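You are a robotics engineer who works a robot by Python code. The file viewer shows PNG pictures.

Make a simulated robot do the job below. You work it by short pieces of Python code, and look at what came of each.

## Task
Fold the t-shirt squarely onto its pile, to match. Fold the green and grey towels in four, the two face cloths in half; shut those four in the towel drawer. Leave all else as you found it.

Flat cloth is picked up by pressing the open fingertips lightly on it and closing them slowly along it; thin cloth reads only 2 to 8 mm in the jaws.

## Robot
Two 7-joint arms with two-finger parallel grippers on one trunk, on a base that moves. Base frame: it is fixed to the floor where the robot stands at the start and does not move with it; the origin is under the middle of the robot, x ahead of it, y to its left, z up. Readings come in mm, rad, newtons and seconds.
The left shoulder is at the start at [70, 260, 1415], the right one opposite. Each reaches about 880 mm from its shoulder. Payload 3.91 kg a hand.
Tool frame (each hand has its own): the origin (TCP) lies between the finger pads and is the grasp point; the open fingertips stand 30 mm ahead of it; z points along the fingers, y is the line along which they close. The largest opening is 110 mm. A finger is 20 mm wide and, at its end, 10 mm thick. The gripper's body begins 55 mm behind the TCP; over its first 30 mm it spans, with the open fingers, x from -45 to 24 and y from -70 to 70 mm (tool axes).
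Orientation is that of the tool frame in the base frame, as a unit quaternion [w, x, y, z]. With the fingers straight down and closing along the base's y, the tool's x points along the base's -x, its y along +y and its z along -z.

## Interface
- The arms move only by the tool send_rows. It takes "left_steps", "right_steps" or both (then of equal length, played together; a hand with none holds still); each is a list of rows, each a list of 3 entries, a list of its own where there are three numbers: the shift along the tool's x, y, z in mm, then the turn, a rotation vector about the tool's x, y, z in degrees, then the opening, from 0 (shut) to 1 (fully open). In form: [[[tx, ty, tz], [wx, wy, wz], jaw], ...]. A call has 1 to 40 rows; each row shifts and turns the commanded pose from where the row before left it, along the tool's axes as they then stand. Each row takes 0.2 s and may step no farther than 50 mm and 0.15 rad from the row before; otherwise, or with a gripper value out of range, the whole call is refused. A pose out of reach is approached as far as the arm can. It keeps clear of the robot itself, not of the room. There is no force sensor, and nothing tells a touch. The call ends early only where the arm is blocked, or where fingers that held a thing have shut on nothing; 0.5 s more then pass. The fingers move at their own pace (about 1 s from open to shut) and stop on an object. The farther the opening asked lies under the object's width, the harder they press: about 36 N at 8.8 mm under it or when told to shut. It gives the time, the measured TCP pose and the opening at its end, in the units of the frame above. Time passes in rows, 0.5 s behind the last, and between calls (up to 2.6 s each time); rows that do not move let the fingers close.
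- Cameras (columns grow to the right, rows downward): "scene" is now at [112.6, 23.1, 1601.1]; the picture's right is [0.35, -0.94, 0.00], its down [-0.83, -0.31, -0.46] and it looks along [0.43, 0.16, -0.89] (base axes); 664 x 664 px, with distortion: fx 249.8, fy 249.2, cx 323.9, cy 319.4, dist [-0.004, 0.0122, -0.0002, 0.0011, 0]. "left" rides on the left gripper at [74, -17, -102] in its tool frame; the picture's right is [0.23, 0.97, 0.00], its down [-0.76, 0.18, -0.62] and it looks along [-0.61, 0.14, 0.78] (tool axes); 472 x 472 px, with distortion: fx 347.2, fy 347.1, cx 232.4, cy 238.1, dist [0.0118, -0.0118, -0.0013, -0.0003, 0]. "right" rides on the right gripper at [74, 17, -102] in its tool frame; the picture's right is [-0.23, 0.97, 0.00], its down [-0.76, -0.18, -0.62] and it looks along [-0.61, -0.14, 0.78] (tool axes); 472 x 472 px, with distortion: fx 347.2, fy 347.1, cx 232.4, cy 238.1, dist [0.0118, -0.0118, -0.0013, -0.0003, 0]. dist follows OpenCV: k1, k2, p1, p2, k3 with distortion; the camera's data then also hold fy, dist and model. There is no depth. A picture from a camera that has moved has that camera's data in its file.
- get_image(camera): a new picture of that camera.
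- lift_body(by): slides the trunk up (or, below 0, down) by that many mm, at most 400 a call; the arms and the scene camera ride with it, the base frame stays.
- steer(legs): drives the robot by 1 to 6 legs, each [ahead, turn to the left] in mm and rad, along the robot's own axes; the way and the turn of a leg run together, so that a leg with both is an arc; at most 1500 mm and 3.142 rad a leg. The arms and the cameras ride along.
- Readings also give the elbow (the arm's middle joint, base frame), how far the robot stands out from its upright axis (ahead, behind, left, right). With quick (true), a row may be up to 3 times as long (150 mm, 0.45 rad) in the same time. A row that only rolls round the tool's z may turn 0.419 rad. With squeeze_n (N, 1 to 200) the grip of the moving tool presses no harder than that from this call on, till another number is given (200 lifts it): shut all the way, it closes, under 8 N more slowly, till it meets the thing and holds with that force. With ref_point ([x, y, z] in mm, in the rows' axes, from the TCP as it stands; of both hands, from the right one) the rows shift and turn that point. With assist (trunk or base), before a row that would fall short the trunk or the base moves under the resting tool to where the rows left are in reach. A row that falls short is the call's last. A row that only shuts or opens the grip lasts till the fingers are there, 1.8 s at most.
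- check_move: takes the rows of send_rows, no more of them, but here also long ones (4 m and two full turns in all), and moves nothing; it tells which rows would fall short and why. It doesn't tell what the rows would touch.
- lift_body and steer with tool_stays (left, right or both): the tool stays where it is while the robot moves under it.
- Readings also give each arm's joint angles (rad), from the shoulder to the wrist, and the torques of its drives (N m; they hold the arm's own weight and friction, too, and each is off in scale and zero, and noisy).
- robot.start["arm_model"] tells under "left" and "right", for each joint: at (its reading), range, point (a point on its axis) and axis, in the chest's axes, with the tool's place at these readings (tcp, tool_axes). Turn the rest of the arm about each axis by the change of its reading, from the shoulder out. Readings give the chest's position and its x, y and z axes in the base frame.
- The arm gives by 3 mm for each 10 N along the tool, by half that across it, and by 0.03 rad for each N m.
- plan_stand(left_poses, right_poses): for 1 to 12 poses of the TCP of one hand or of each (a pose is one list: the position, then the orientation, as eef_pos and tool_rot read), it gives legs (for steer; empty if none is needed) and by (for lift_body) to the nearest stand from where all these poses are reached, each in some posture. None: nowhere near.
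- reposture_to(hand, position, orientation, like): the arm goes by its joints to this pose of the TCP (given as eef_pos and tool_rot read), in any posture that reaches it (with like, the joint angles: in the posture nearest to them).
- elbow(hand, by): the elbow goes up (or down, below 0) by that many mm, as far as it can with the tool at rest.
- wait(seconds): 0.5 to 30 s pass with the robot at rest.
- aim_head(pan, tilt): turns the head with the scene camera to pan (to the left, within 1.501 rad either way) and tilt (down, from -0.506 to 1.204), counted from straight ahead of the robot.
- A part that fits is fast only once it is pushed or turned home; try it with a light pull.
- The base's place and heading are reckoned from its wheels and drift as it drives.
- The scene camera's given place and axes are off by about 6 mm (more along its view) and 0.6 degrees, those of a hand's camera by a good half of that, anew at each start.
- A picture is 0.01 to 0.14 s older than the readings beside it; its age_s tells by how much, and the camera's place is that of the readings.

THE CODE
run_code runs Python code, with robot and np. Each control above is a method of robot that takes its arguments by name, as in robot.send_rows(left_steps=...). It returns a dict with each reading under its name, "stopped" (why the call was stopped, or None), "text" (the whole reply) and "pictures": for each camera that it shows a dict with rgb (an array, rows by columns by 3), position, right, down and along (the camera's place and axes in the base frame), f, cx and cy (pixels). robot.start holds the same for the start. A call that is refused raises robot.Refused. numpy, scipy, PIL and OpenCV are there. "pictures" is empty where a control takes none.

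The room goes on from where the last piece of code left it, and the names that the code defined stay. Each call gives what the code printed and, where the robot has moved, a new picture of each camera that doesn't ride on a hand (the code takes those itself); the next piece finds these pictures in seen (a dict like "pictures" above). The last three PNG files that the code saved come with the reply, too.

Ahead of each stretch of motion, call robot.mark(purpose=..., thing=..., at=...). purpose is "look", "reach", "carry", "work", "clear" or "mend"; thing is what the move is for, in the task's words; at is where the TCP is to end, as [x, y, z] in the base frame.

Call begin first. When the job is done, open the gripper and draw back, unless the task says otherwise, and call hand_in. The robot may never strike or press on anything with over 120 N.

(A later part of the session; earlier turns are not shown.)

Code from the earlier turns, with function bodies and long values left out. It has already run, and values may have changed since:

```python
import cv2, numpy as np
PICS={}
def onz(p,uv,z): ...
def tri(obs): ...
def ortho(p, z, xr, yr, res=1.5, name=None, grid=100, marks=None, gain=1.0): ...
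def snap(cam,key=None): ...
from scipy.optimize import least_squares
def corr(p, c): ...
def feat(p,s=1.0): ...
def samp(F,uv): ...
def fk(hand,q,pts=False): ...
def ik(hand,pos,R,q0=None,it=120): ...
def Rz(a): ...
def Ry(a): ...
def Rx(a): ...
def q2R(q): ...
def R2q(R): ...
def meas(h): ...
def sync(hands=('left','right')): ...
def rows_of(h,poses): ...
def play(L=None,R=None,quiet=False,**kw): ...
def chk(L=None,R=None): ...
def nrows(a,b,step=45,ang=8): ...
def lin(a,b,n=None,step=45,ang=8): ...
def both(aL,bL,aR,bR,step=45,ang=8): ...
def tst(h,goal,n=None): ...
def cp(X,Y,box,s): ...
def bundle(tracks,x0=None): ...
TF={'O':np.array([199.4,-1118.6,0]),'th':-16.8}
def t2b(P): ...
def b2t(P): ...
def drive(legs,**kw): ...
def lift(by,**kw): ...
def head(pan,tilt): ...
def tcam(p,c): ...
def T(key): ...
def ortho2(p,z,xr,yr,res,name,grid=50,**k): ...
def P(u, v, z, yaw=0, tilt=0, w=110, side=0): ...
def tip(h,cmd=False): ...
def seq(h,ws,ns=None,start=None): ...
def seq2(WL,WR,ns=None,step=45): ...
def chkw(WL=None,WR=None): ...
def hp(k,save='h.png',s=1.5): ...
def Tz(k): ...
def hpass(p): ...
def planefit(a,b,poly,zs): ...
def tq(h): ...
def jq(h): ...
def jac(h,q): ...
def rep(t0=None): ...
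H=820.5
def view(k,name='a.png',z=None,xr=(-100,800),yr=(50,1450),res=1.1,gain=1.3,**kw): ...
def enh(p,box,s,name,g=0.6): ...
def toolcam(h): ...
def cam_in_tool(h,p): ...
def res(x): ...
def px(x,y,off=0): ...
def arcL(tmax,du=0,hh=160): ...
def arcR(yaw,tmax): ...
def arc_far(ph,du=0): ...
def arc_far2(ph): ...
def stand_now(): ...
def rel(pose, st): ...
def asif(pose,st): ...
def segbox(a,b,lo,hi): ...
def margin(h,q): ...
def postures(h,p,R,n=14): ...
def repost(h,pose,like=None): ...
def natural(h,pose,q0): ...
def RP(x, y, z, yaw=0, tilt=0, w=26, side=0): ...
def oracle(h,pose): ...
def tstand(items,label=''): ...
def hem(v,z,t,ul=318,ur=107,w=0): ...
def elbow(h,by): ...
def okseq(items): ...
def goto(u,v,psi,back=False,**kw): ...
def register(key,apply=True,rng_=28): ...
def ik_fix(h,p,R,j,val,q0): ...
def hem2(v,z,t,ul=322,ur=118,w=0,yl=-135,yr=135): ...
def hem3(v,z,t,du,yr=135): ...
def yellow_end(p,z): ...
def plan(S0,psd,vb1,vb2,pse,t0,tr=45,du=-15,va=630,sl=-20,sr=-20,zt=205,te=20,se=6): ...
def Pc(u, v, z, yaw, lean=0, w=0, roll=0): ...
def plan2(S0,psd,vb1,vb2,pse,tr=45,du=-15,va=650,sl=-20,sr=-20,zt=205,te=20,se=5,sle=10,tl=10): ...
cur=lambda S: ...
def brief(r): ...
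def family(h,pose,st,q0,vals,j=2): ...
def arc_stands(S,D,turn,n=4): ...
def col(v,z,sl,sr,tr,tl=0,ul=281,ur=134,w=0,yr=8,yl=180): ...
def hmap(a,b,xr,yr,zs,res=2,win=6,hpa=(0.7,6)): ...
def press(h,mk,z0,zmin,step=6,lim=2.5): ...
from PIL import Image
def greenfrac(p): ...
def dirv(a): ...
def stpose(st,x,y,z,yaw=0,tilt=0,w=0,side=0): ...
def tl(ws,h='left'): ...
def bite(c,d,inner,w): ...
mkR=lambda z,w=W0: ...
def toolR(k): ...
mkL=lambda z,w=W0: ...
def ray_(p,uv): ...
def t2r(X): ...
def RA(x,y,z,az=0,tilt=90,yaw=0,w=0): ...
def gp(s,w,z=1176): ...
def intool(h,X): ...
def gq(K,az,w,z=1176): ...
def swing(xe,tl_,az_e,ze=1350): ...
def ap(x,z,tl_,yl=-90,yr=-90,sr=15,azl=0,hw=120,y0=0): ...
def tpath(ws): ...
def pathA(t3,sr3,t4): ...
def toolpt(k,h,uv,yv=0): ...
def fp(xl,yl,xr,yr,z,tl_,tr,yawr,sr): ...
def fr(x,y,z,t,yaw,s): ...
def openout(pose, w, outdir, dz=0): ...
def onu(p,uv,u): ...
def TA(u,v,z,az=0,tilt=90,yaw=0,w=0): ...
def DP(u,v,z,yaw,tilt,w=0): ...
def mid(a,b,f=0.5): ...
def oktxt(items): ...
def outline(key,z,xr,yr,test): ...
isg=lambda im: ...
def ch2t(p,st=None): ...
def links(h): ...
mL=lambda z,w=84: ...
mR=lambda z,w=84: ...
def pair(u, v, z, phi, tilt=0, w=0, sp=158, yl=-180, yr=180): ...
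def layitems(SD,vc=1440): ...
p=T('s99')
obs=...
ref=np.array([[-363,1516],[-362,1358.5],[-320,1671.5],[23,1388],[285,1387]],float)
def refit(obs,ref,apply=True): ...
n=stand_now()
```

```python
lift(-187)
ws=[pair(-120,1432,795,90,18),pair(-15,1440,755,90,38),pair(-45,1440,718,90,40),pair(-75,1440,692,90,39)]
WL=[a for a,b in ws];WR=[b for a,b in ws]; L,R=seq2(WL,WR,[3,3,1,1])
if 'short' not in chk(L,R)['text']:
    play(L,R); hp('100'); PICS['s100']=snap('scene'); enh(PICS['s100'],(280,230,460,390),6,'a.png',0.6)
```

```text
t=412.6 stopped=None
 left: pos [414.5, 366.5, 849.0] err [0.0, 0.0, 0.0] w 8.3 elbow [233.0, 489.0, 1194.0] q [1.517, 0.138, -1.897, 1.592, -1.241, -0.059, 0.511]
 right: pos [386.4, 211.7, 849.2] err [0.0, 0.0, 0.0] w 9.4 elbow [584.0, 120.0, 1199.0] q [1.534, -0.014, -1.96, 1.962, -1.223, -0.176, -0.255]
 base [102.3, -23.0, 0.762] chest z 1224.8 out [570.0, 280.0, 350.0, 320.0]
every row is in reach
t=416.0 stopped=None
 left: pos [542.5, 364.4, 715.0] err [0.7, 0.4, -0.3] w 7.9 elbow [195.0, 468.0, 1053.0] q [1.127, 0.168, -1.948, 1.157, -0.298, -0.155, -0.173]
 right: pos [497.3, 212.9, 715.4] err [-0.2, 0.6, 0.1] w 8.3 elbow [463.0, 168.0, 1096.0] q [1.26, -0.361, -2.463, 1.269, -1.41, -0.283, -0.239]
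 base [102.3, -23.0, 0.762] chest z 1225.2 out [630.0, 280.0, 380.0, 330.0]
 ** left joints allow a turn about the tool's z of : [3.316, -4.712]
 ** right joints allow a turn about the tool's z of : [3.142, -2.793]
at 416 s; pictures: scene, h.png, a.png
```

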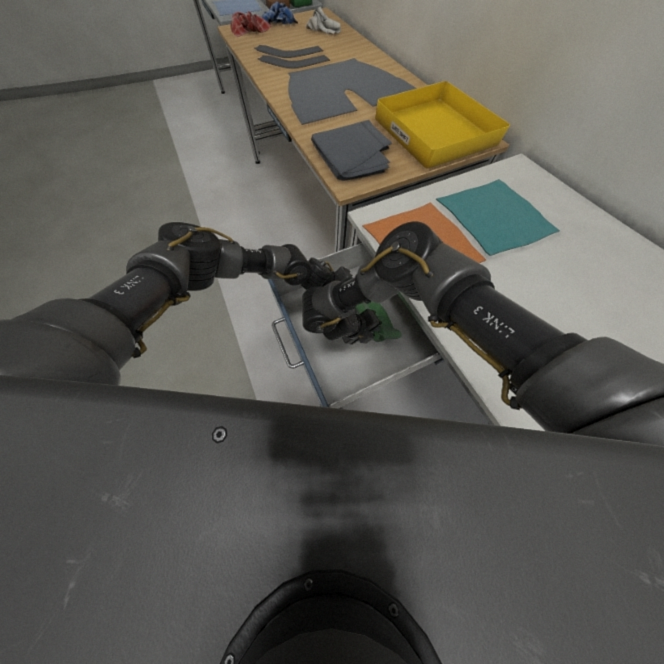

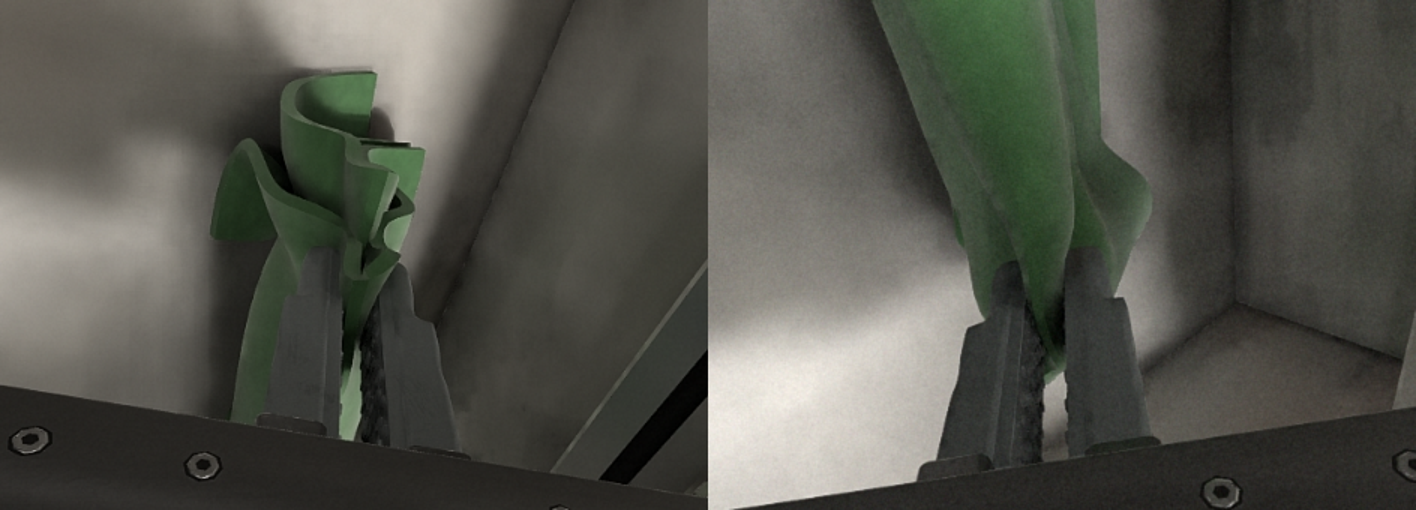

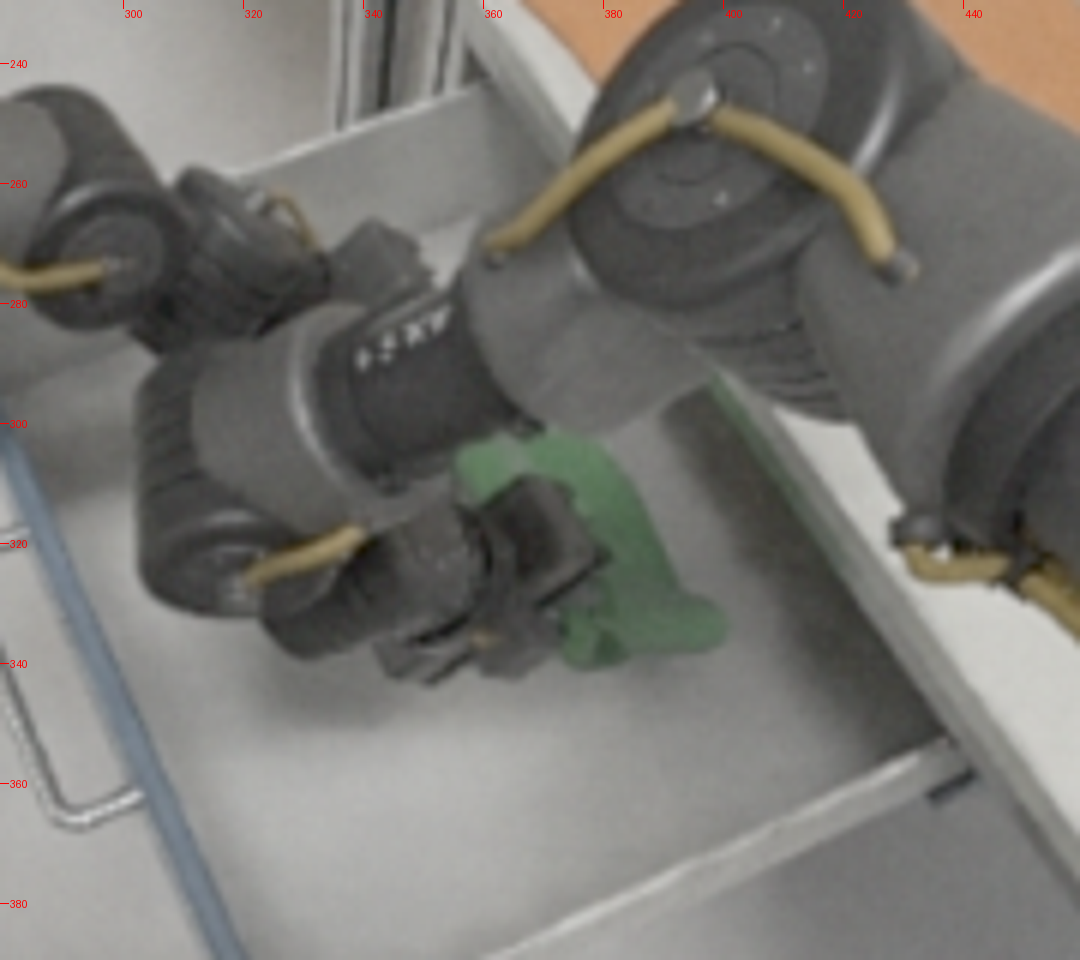

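```python
enh(PICS['l100'],(110,20,320,290),4,'h.png',0.55)
pl=T('l100')
for q in [(213,237),(248,140),(375,72),(424,150),(285,90)]: print(q,onz(pl,px(*q),612)[0].round())
print(tip('left'),tip('right'))
pr=T('r100'); print('back corner',onz(pr,px(1236,301,708),608)[0].round(),onz(pr,px(1402,358,708),608)[0].round(),onz(pr,px(1140,378,708),608)[0].round())
```

```text
(213, 237) [ -76. 1493.  612.]
(248, 140) [ -64. 1532.  612.]
(375, 72) [  -8. 1559.  612.]
(424, 150) [  37. 1527.  612.]
(285, 90) [ -51. 1550.  612.]
[ -74.439 1519.538  691.657] [ -75.412 1361.538  692.069]
back corner [ 111. 1214.  608.] [436. 936. 608.] [  14. 1212.  608.]
at 416 s; pictures: h.png
```

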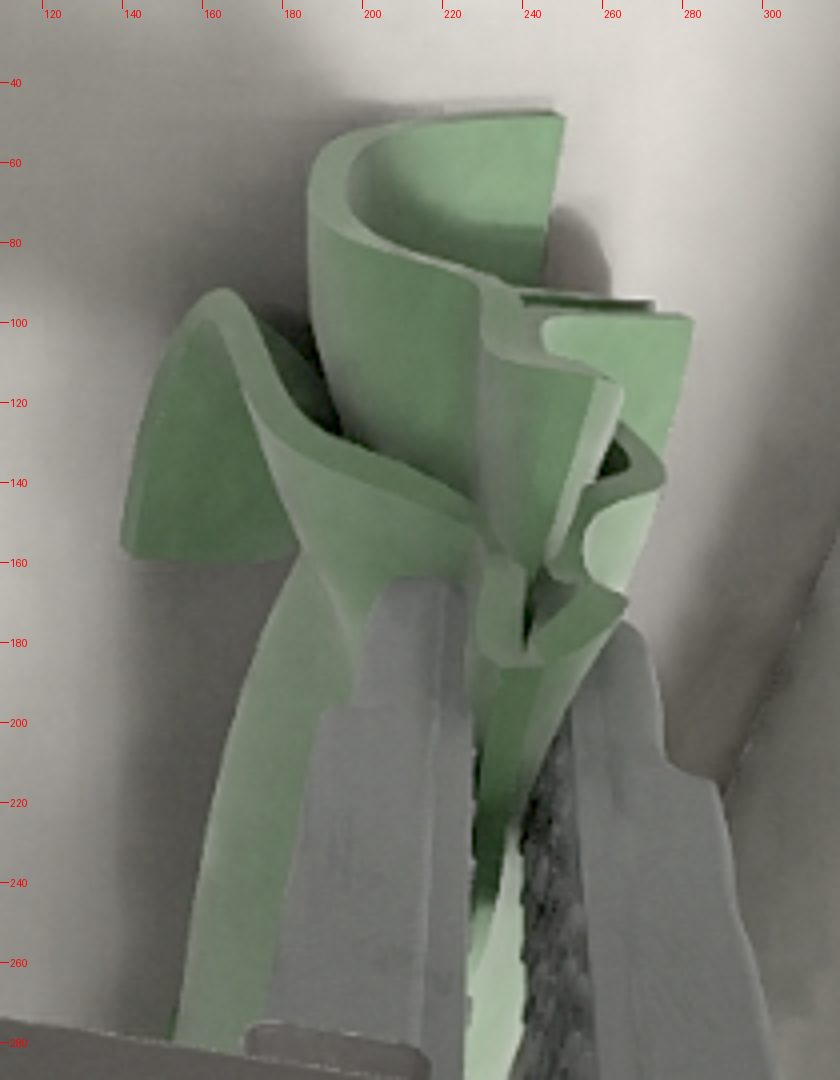

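```python
robot.mark(purpose='mend',thing='green towel',at=[float(x) for x in t2b([-10,1440,750])])
ws=[pair(-10,1440,748,90,48)]
WL=[a for a,b in ws];WR=[b for a,b in ws]; L,R=seq2(WL,WR,[4])
if 'short' not in chk(L,R)['text']:
    play(L,R,quiet=True); rep(); hp('101'); enh(PICS['l101'],(110,0,340,290),3.5,'a.png',0.55)
```

```text
every row is in reach
left cmd [ -10. 1519.  748.] err [ 0.6  0.5 -0.4] w 7.9 tq [25.68 -2.08  7.17  0.82  1.84 -0.06  0.  ]
right cmd [ -10. 1361.  748.] err [-0.7  0.   0.3] w 8.3 tq [24.91 -1.17  3.21  0.08 -1.78 -0.19  0.04]
at 418 s; pictures: scene, h.png, a.png
```

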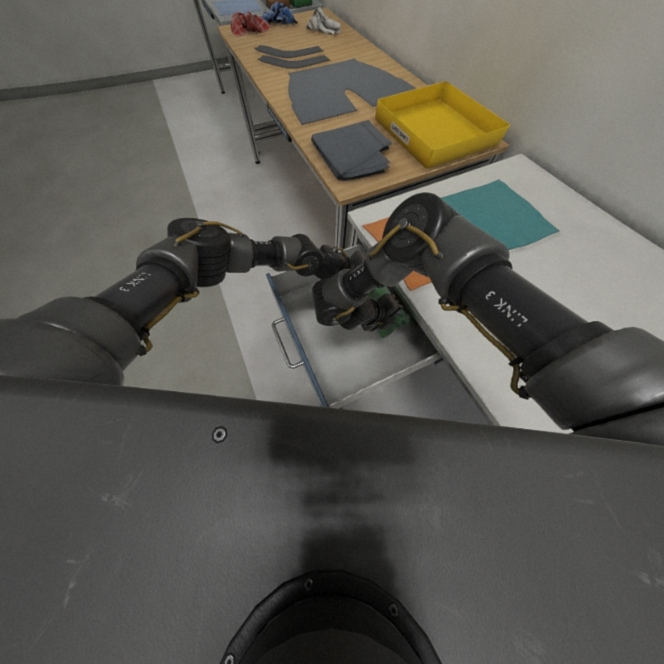

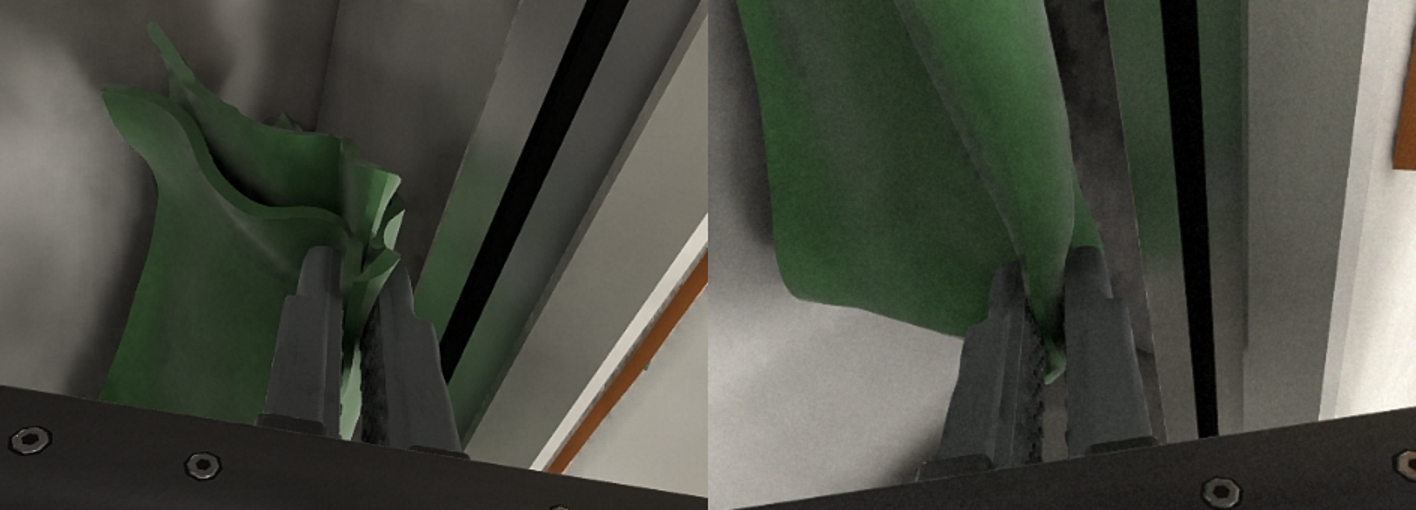

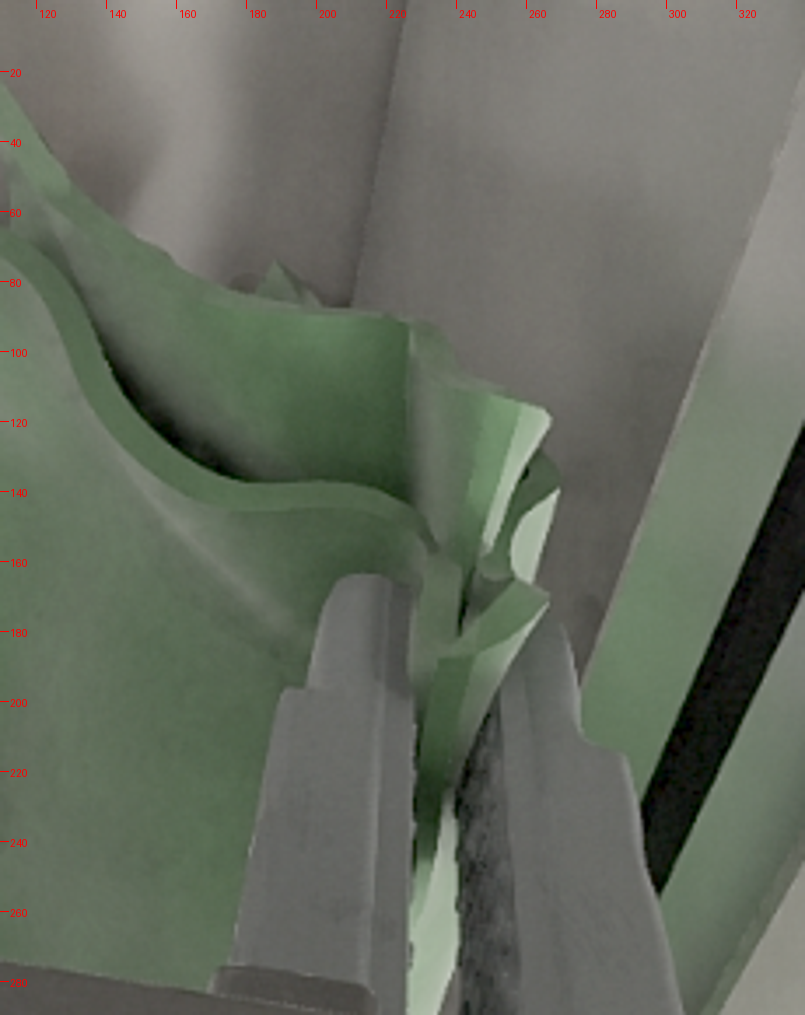

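```python
ws=[pair(-85,1440,722,90,46),pair(-125,1440,680,90,40)]
WL=[a for a,b in ws];WR=[b for a,b in ws]
if 'short' not in chk(WL,WR)['text']:
    robot.mark(purpose='carry',thing='green towel',at=[float(x) for x in t2b([-125,1440,650])])
    play(WL,WR,quick=True); hp('102'); enh(PICS['l102'],(110,0,340,290),3.5,'a.png',0.55)
```

```text
right hand would fall short: row 1, 2 (row 1: joint 2, 3, 5 at its end (1 is at the shoulder); short by 44.0 mm and 0.017 rad; another posture of the arm reaches the last pose; with assist the robot looks for a place from which the rows are in reach)
at 419 s; pictures: scene
```

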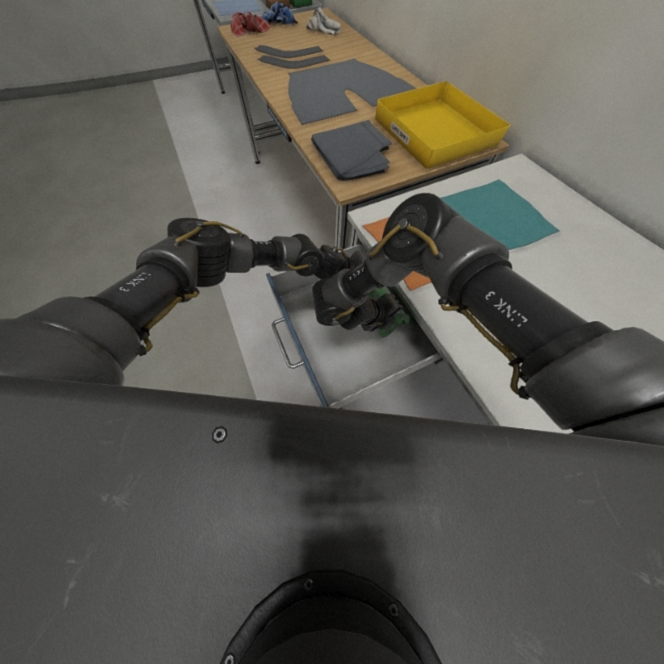

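```python
for t1,t2 in [(36,30),(32,26),(30,22)]:
    ws=[pair(-85,1440,720,90,t1),pair(-122,1440,680,90,t2)]
    WL=[a for a,b in ws];WR=[b for a,b in ws]
    if 'short' not in chk(WL,WR)['text']:
        print(t1,t2)
        robot.mark(purpose='carry',thing='green towel',at=[float(x) for x in t2b([-125,1440,650])])
        play(WL,WR,quick=True); hp('102'); enh(PICS['l102'],(110,0,340,290),3.5,'a.png',0.55); break
```

```text
every row is in reach
36 30
t=419.9 stopped=None
 left: pos [501.6, 376.0, 705.3] err [1.2, -0.1, -0.7] w 7.9 elbow [188.0, 481.0, 1064.0] q [1.157, 0.202, -1.953, 1.229, -0.466, -0.194, -0.126]
 right: pos [455.5, 224.2, 705.9] err [-0.6, -0.2, -0.1] w 7.9 elbow [468.0, 166.0, 1096.1] q [1.255, -0.342, -2.374, 1.302, -1.344, -0.29, -0.267]
 base [102.3, -23.0, 0.762] chest z 1226.0 out [620.0, 280.0, 390.0, 330.0]
 ** left joints allow a turn about the tool's z of : [3.316, -4.712]
 ** right joints allow a turn about the tool's z of : [3.316, -2.793]
at 420 s; pictures: scene, h.png, a.png
```

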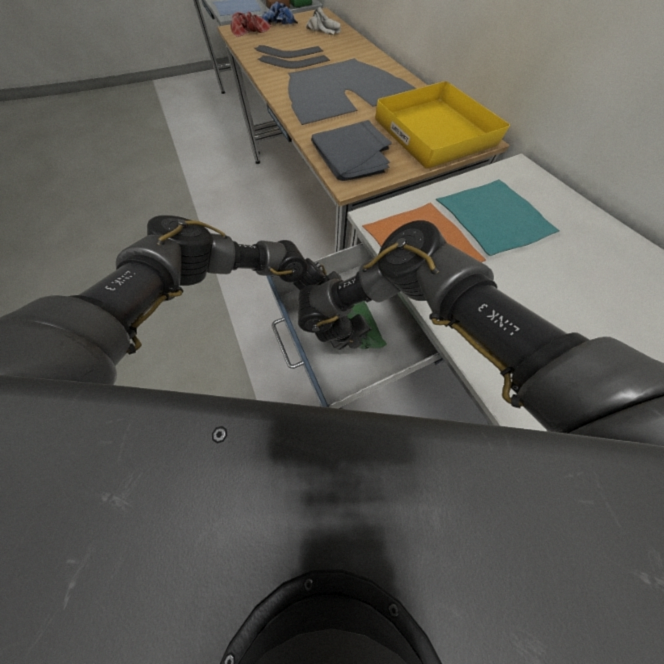

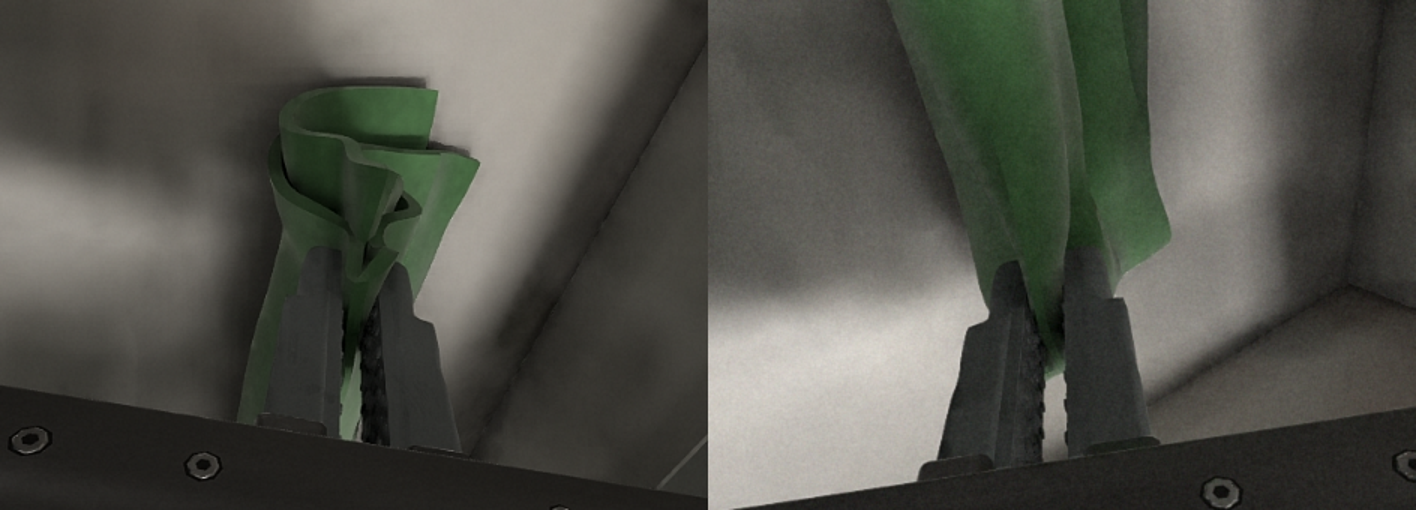

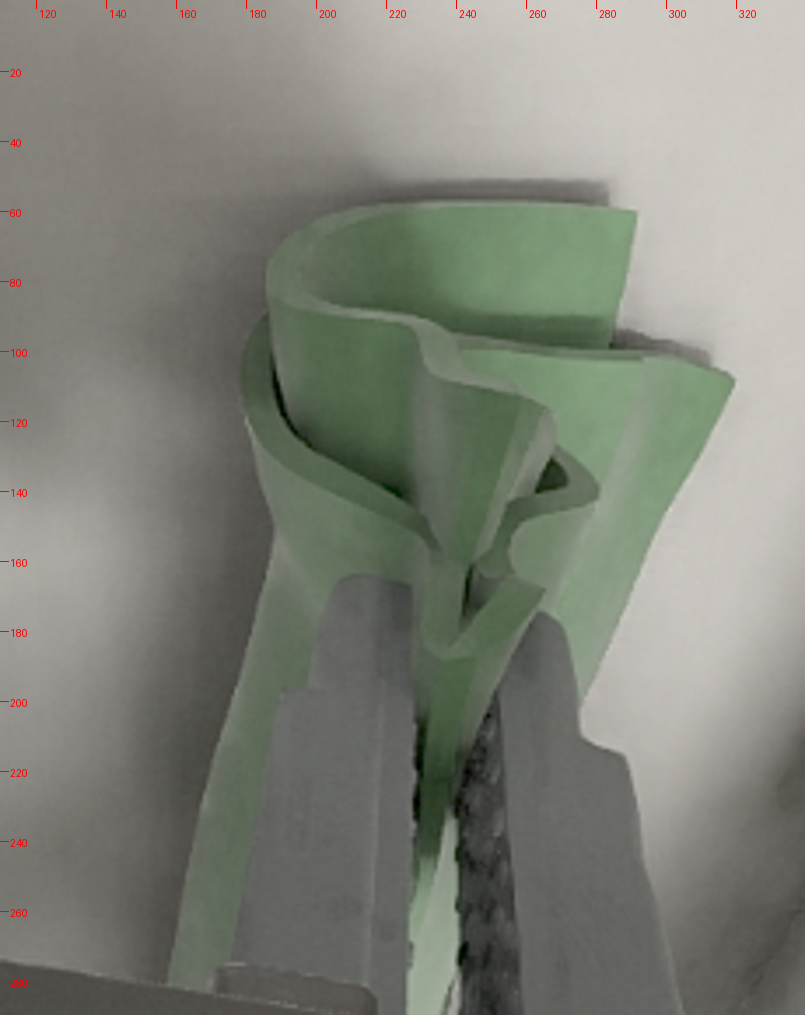

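```python
ws=[pair(-140,1440,650,90,30),pair(-140,1440,630,90,30),pair(-100,1440,628,90,34)]
WL=[a for a,b in ws];WR=[b for a,b in ws]; L,R=seq2(WL,WR,[2,2,3])
if 'short' not in chk(L,R)['text']:
    play(L,R,quiet=True); rep(); hp('103')
```

```text
every row is in reach
left cmd [-100. 1519.  628.] err [ 0.7 -0.1  2.2] w 7.9 tq [21.74 -1.73  4.47 -0.41  0.79 -0.19  0.02]
right cmd [-100. 1361.  628.] err [-1.4 -0.2  1. ] w 8.3 tq [20.05 -3.67  3.64  0.45 -0.82  0.16 -0.03]
at 422 s; pictures: scene, h.png
```

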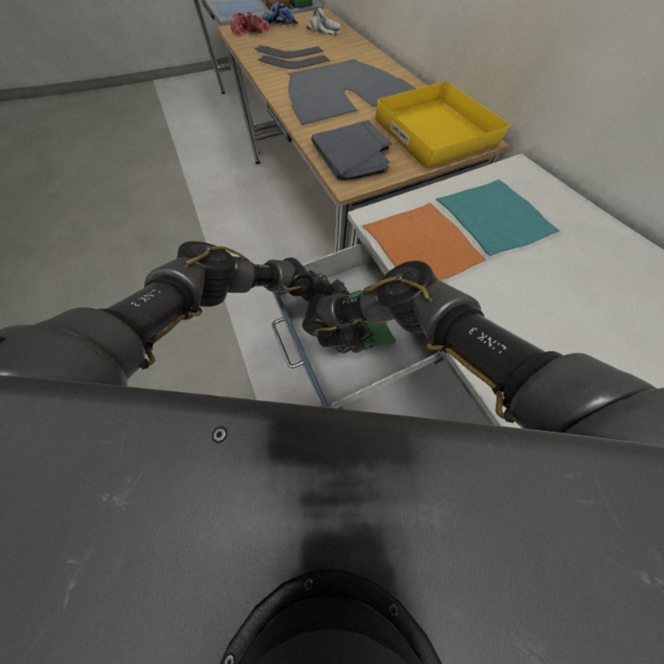

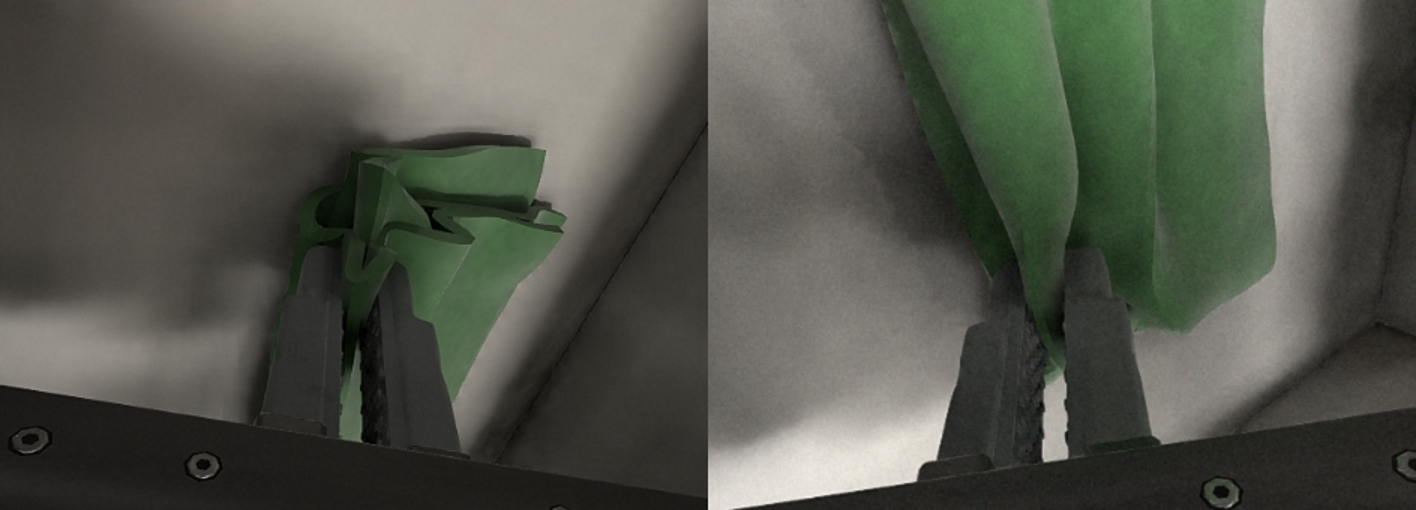

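```python
robot.mark(purpose='mend',thing='green towel',at=[float(x) for x in t2b([-170,1440,655])])
ws=[pair(-120,1440,640,90,32),pair(-168,1440,634,90,27)]
WL=[a for a,b in ws];WR=[b for a,b in ws]; L,R=seq2(WL,WR,[2,3])
if 'short' not in chk(L,R)['text']:
    play(L,R,quiet=True); rep(); hp('104'); print(links('left').round()[4:],links('right').round()[4:])
```

```text
every row is in reach
left cmd [-168. 1519.  634.] err [0.6 0.3 0.6] w 7.9 tq [24.01 -0.39  5.79  0.43  0.75 -0.14  0.05]
right cmd [-168. 1361.  634.] err [-1.3 -0.5 -0. ] w 7.9 tq [21.87 -4.72  5.8   1.61 -0.55 -0.02 -0.06]
[[-306. 1535.  898.]
 [-269. 1521.  831.]
 [-244. 1521.  782.]
 [-183. 1521.  662.]] [[-291. 1392.  899.]
 [-271. 1363.  830.]
 [-246. 1363.  781.]
 [-185. 1362.  661.]]
at 423 s; pictures: scene, h.png
```

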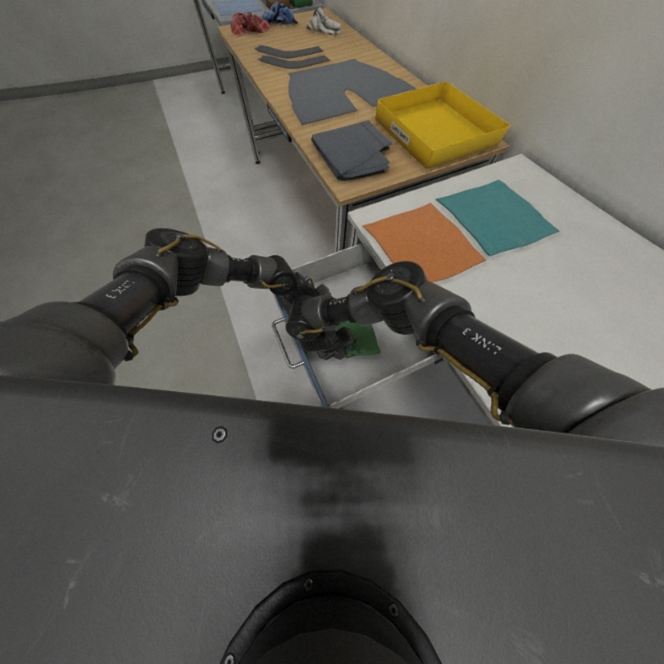

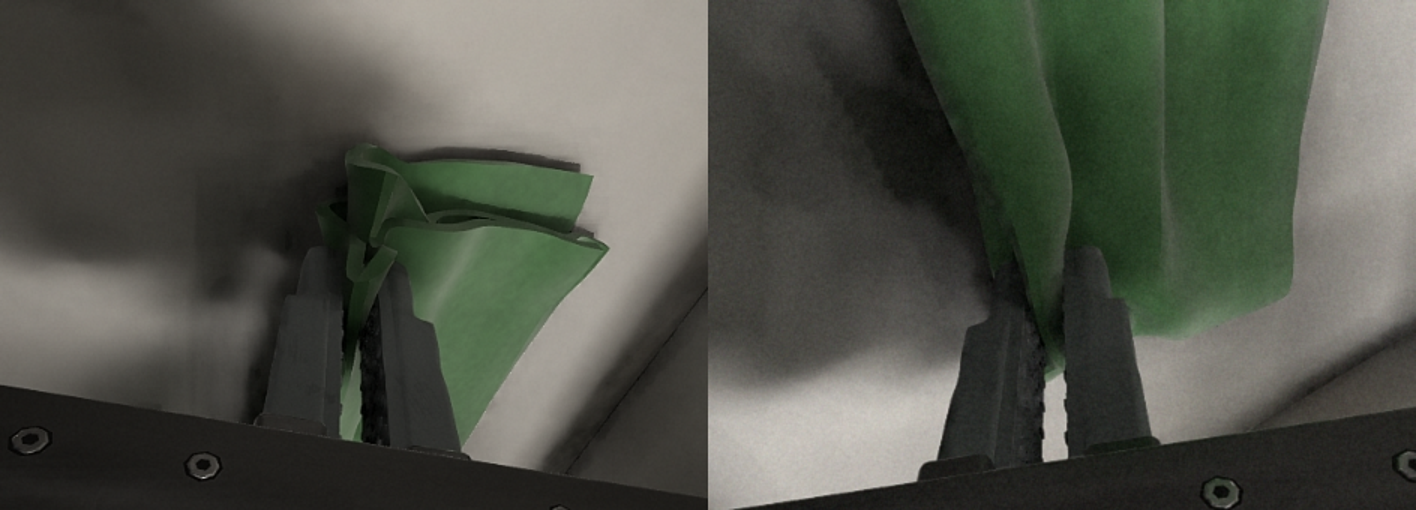

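```python
ws=[pair(-170,1440,631,90,24,14),pair(-180,1440,632,90,19,36),pair(-190,1440,640,90,14,58),pair(-185,1440,700,90,14,58),pair(-150,1440,770,90,14,58)]
WL=[a for a,b in ws];WR=[b for a,b in ws]; L,R=seq2(WL,WR,[2,2,2,2,2])
if 'short' not in chk(L,R)['text']:
    robot.mark(purpose='clear',thing='green towel',at=[float(x) for x in WL[-1][0]])
    play(L,R,quiet=True); rep(); hp('105'); PICS['s105']=snap('scene')
    ortho(T('l105'),625,(-260,40),(1290,1620),res=0.45,name='a.png',grid=50,gain=1.6)
```

```text
every row is in reach
left cmd [-150. 1519.  770.] err [ 0.3  1.  -0.5] w 58.3 tq [25.23 -0.59  7.   -0.44  0.69 -0.2  -0.03]
right cmd [-150. 1361.  770.] err [-0.4  0.5  0.1] w 58.3 tq [25.29 -0.6   7.23  0.76 -0.65 -0.03 -0.02]
at 426 s; pictures: scene, h.png, a.png
```

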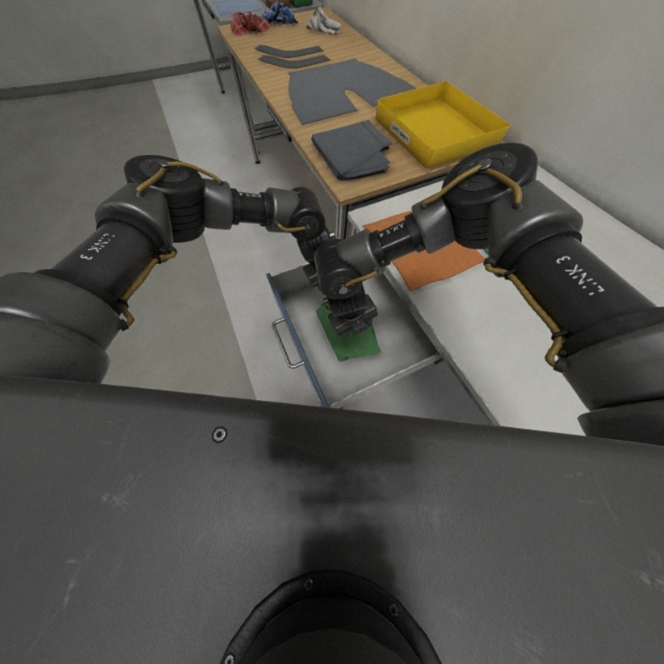

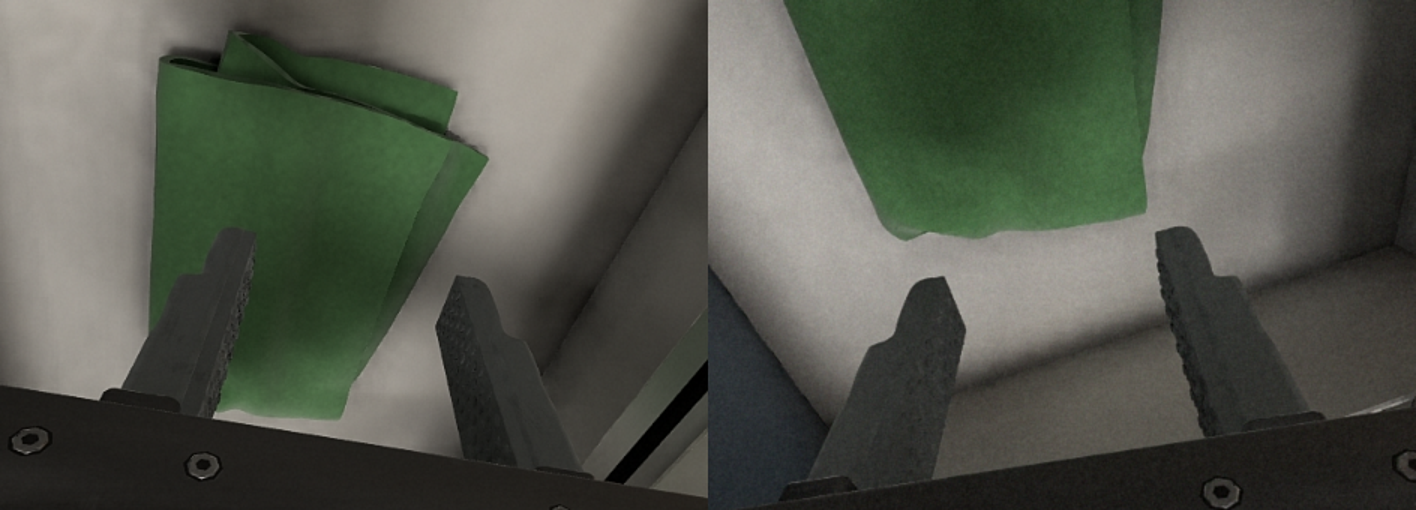

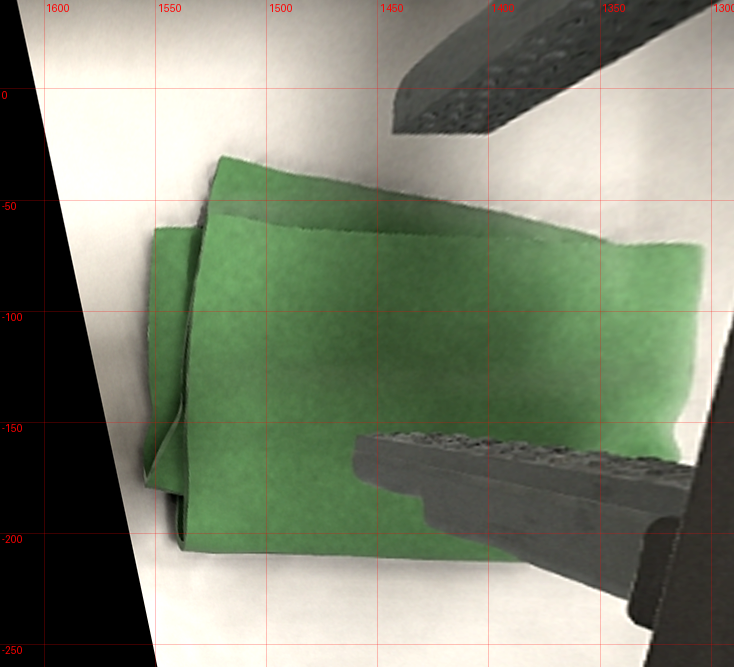

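```python
def pairc(u,z,t): return pair(u,1432,z,90,t,0,sp=152)
ws=[pairc(-95,680,30),pairc(-88,640,33),pairc(-88,627,33)]
WL=[a for a,b in ws];WR=[b for a,b in ws]; L,R=seq2(WL,WR,[3,2,2])
ws2=[pairc(-15,627,35),pairc(-50,680,35)]
L2=seq('left',[a for a,b in ws2],[5,2],start=L[-1]);R2=seq('right',[b for a,b in ws2],[5,2],start=R[-1])
if 'short' not in chk(L+L2,R+R2)['text']:
    robot.mark(purpose='work',thing='green towel',at=[float(x) for x in ws2[0][0][0]])
    play(L,R,quiet=True); rep(); hp('106')
```

```text
every row is in reach
left cmd [ -88. 1508.  627.] err [ 1.  -0.1  1.1] w 0.0 tq [22.06 -1.47  4.28  0.33  0.81 -0.29  0.  ]
right cmd [ -88. 1356.  627.] err [-0.5 -0.2  1.4] w 0.0 tq [21.87 -3.57  4.56  1.19 -0.53 -0.11  0.04]
at 428 s; pictures: scene, h.png
```

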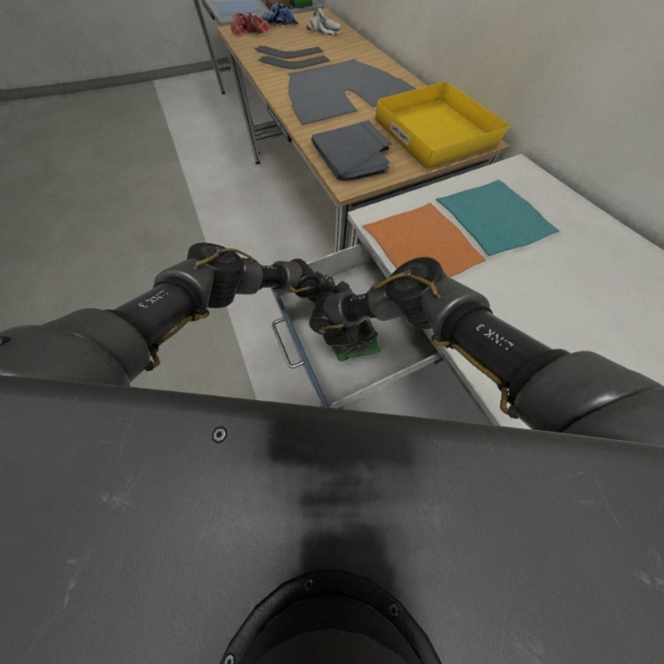

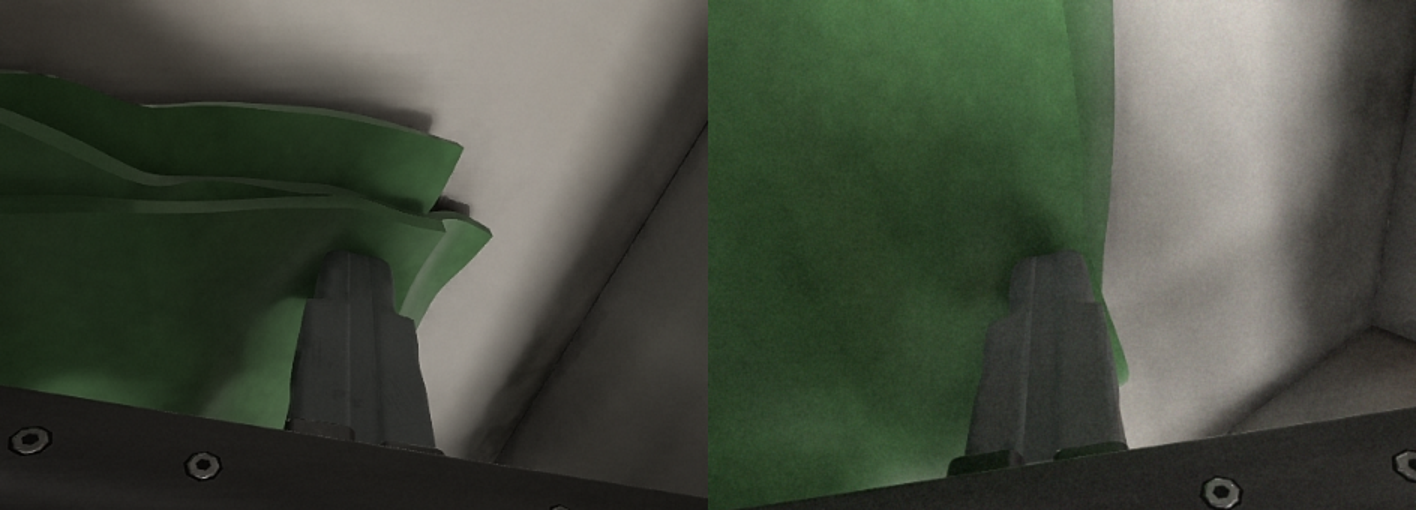

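```python
ws2=[pairc(-15,626.5,35),pairc(-40,670,33),pairc(-130,780,14)]
L,R=seq2([a for a,b in ws2],[b for a,b in ws2],[5,2,3])
if 'short' not in chk(L,R)['text']:
    play(L,R,quiet=True); rep(); hp('107')
    ortho(T('l107'),622,(-220,110),(1290,1620),res=0.45,name='a.png',grid=50,gain=1.6)
```

```text
every row is in reach
left cmd [-130. 1508.  780.] err [ 0.9  0.5 -0.2] w 0.0 tq [26.06 -0.69  6.83  0.45  0.54 -0.2   0.04]
right cmd [-130. 1356.  780.] err [ 0.6  0.4 -0. ] w 0.0 tq [25.79 -0.4   7.22  0.78 -0.48 -0.04 -0.04]
at 431 s; pictures: scene, h.png, a.png
```

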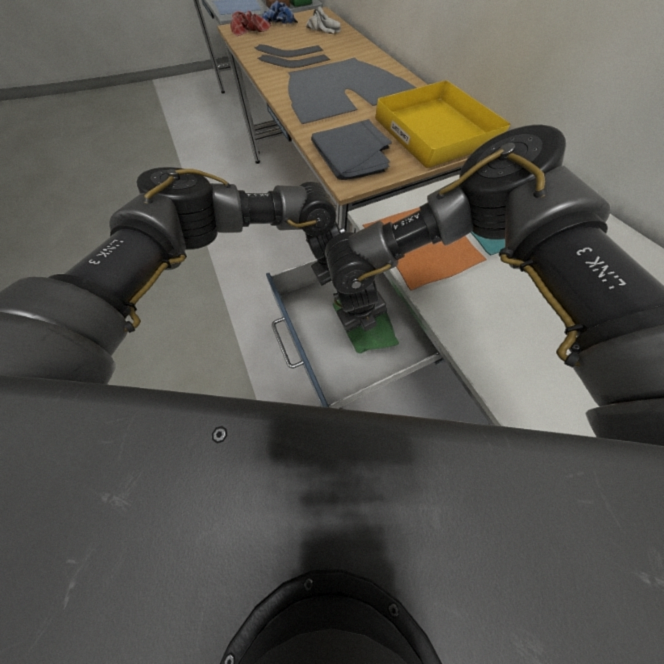

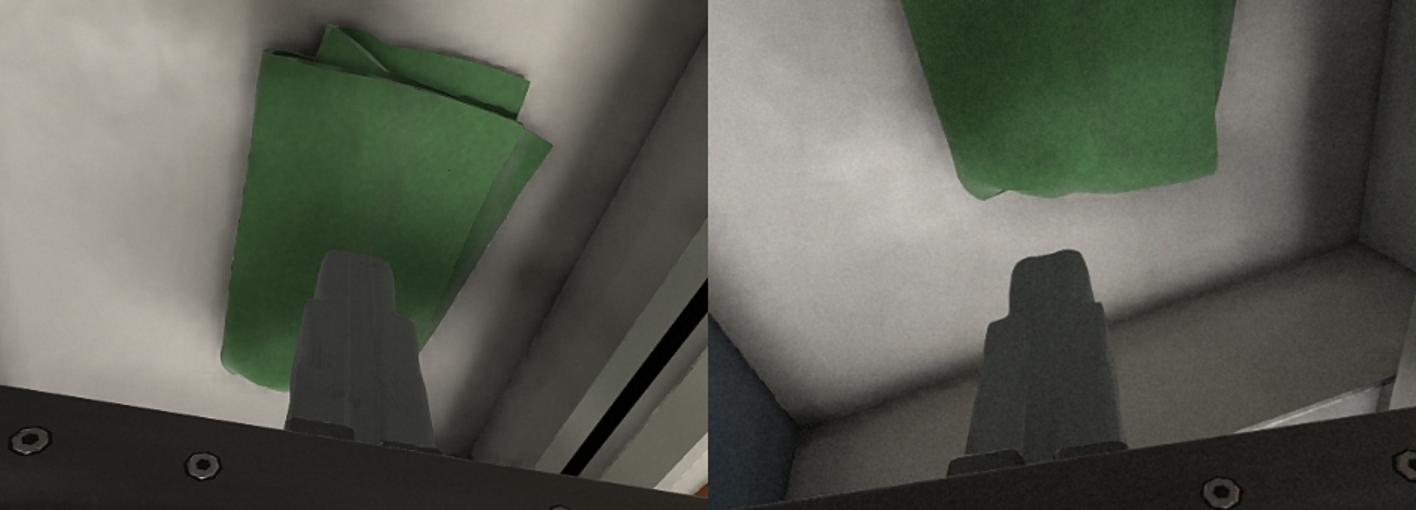

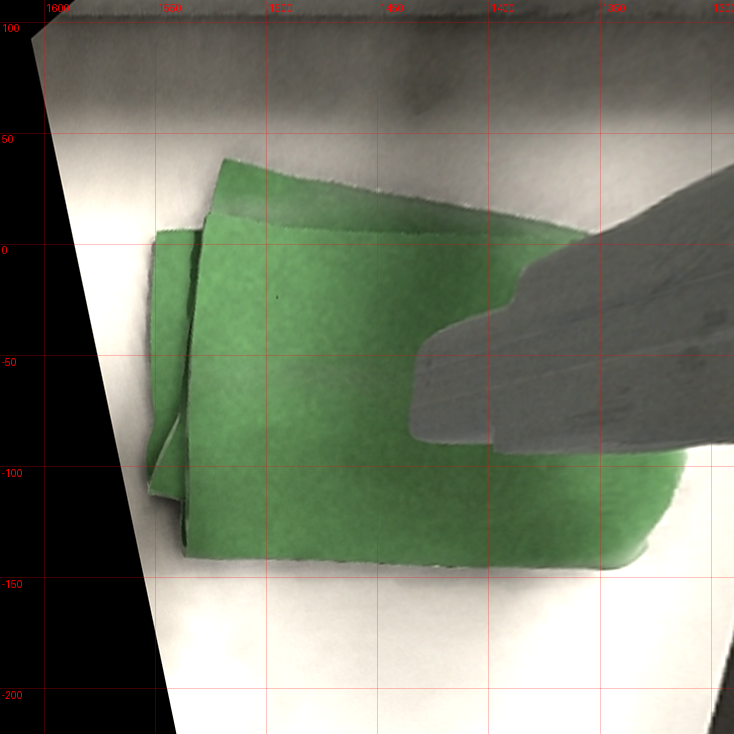

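```python
a=Image.fromarray((255*(PICS['l58']['rgb']/255.)**0.7).astype(np.uint8)).crop((220,0,400,200)).resize((810,900),Image.BICUBIC)
b=Image.fromarray((255*(PICS['r72']['rgb']/255.)**0.7).astype(np.uint8)).crop((70,160,200,320)).resize((731,900),Image.BICUBIC)
Image.fromarray(np.hstack([np.array(a),np.array(b)])).save('a.png')
c=Image.fromarray((255*(PICS['r65']['rgb']/255.)**0.7).astype(np.uint8)).crop((0,30,140,200)).resize((700,850),Image.BICUBIC)
d=Image.fromarray((255*(PICS['s72']['rgb']/255.)**0.7).astype(np.uint8)).crop((350,250,420,335)).resize((700,850),Image.BICUBIC)
Image.fromarray(np.hstack([np.array(c),np.array(d)])).save('b.png')
```

```text
at 431 s; pictures: a.png, b.png
```

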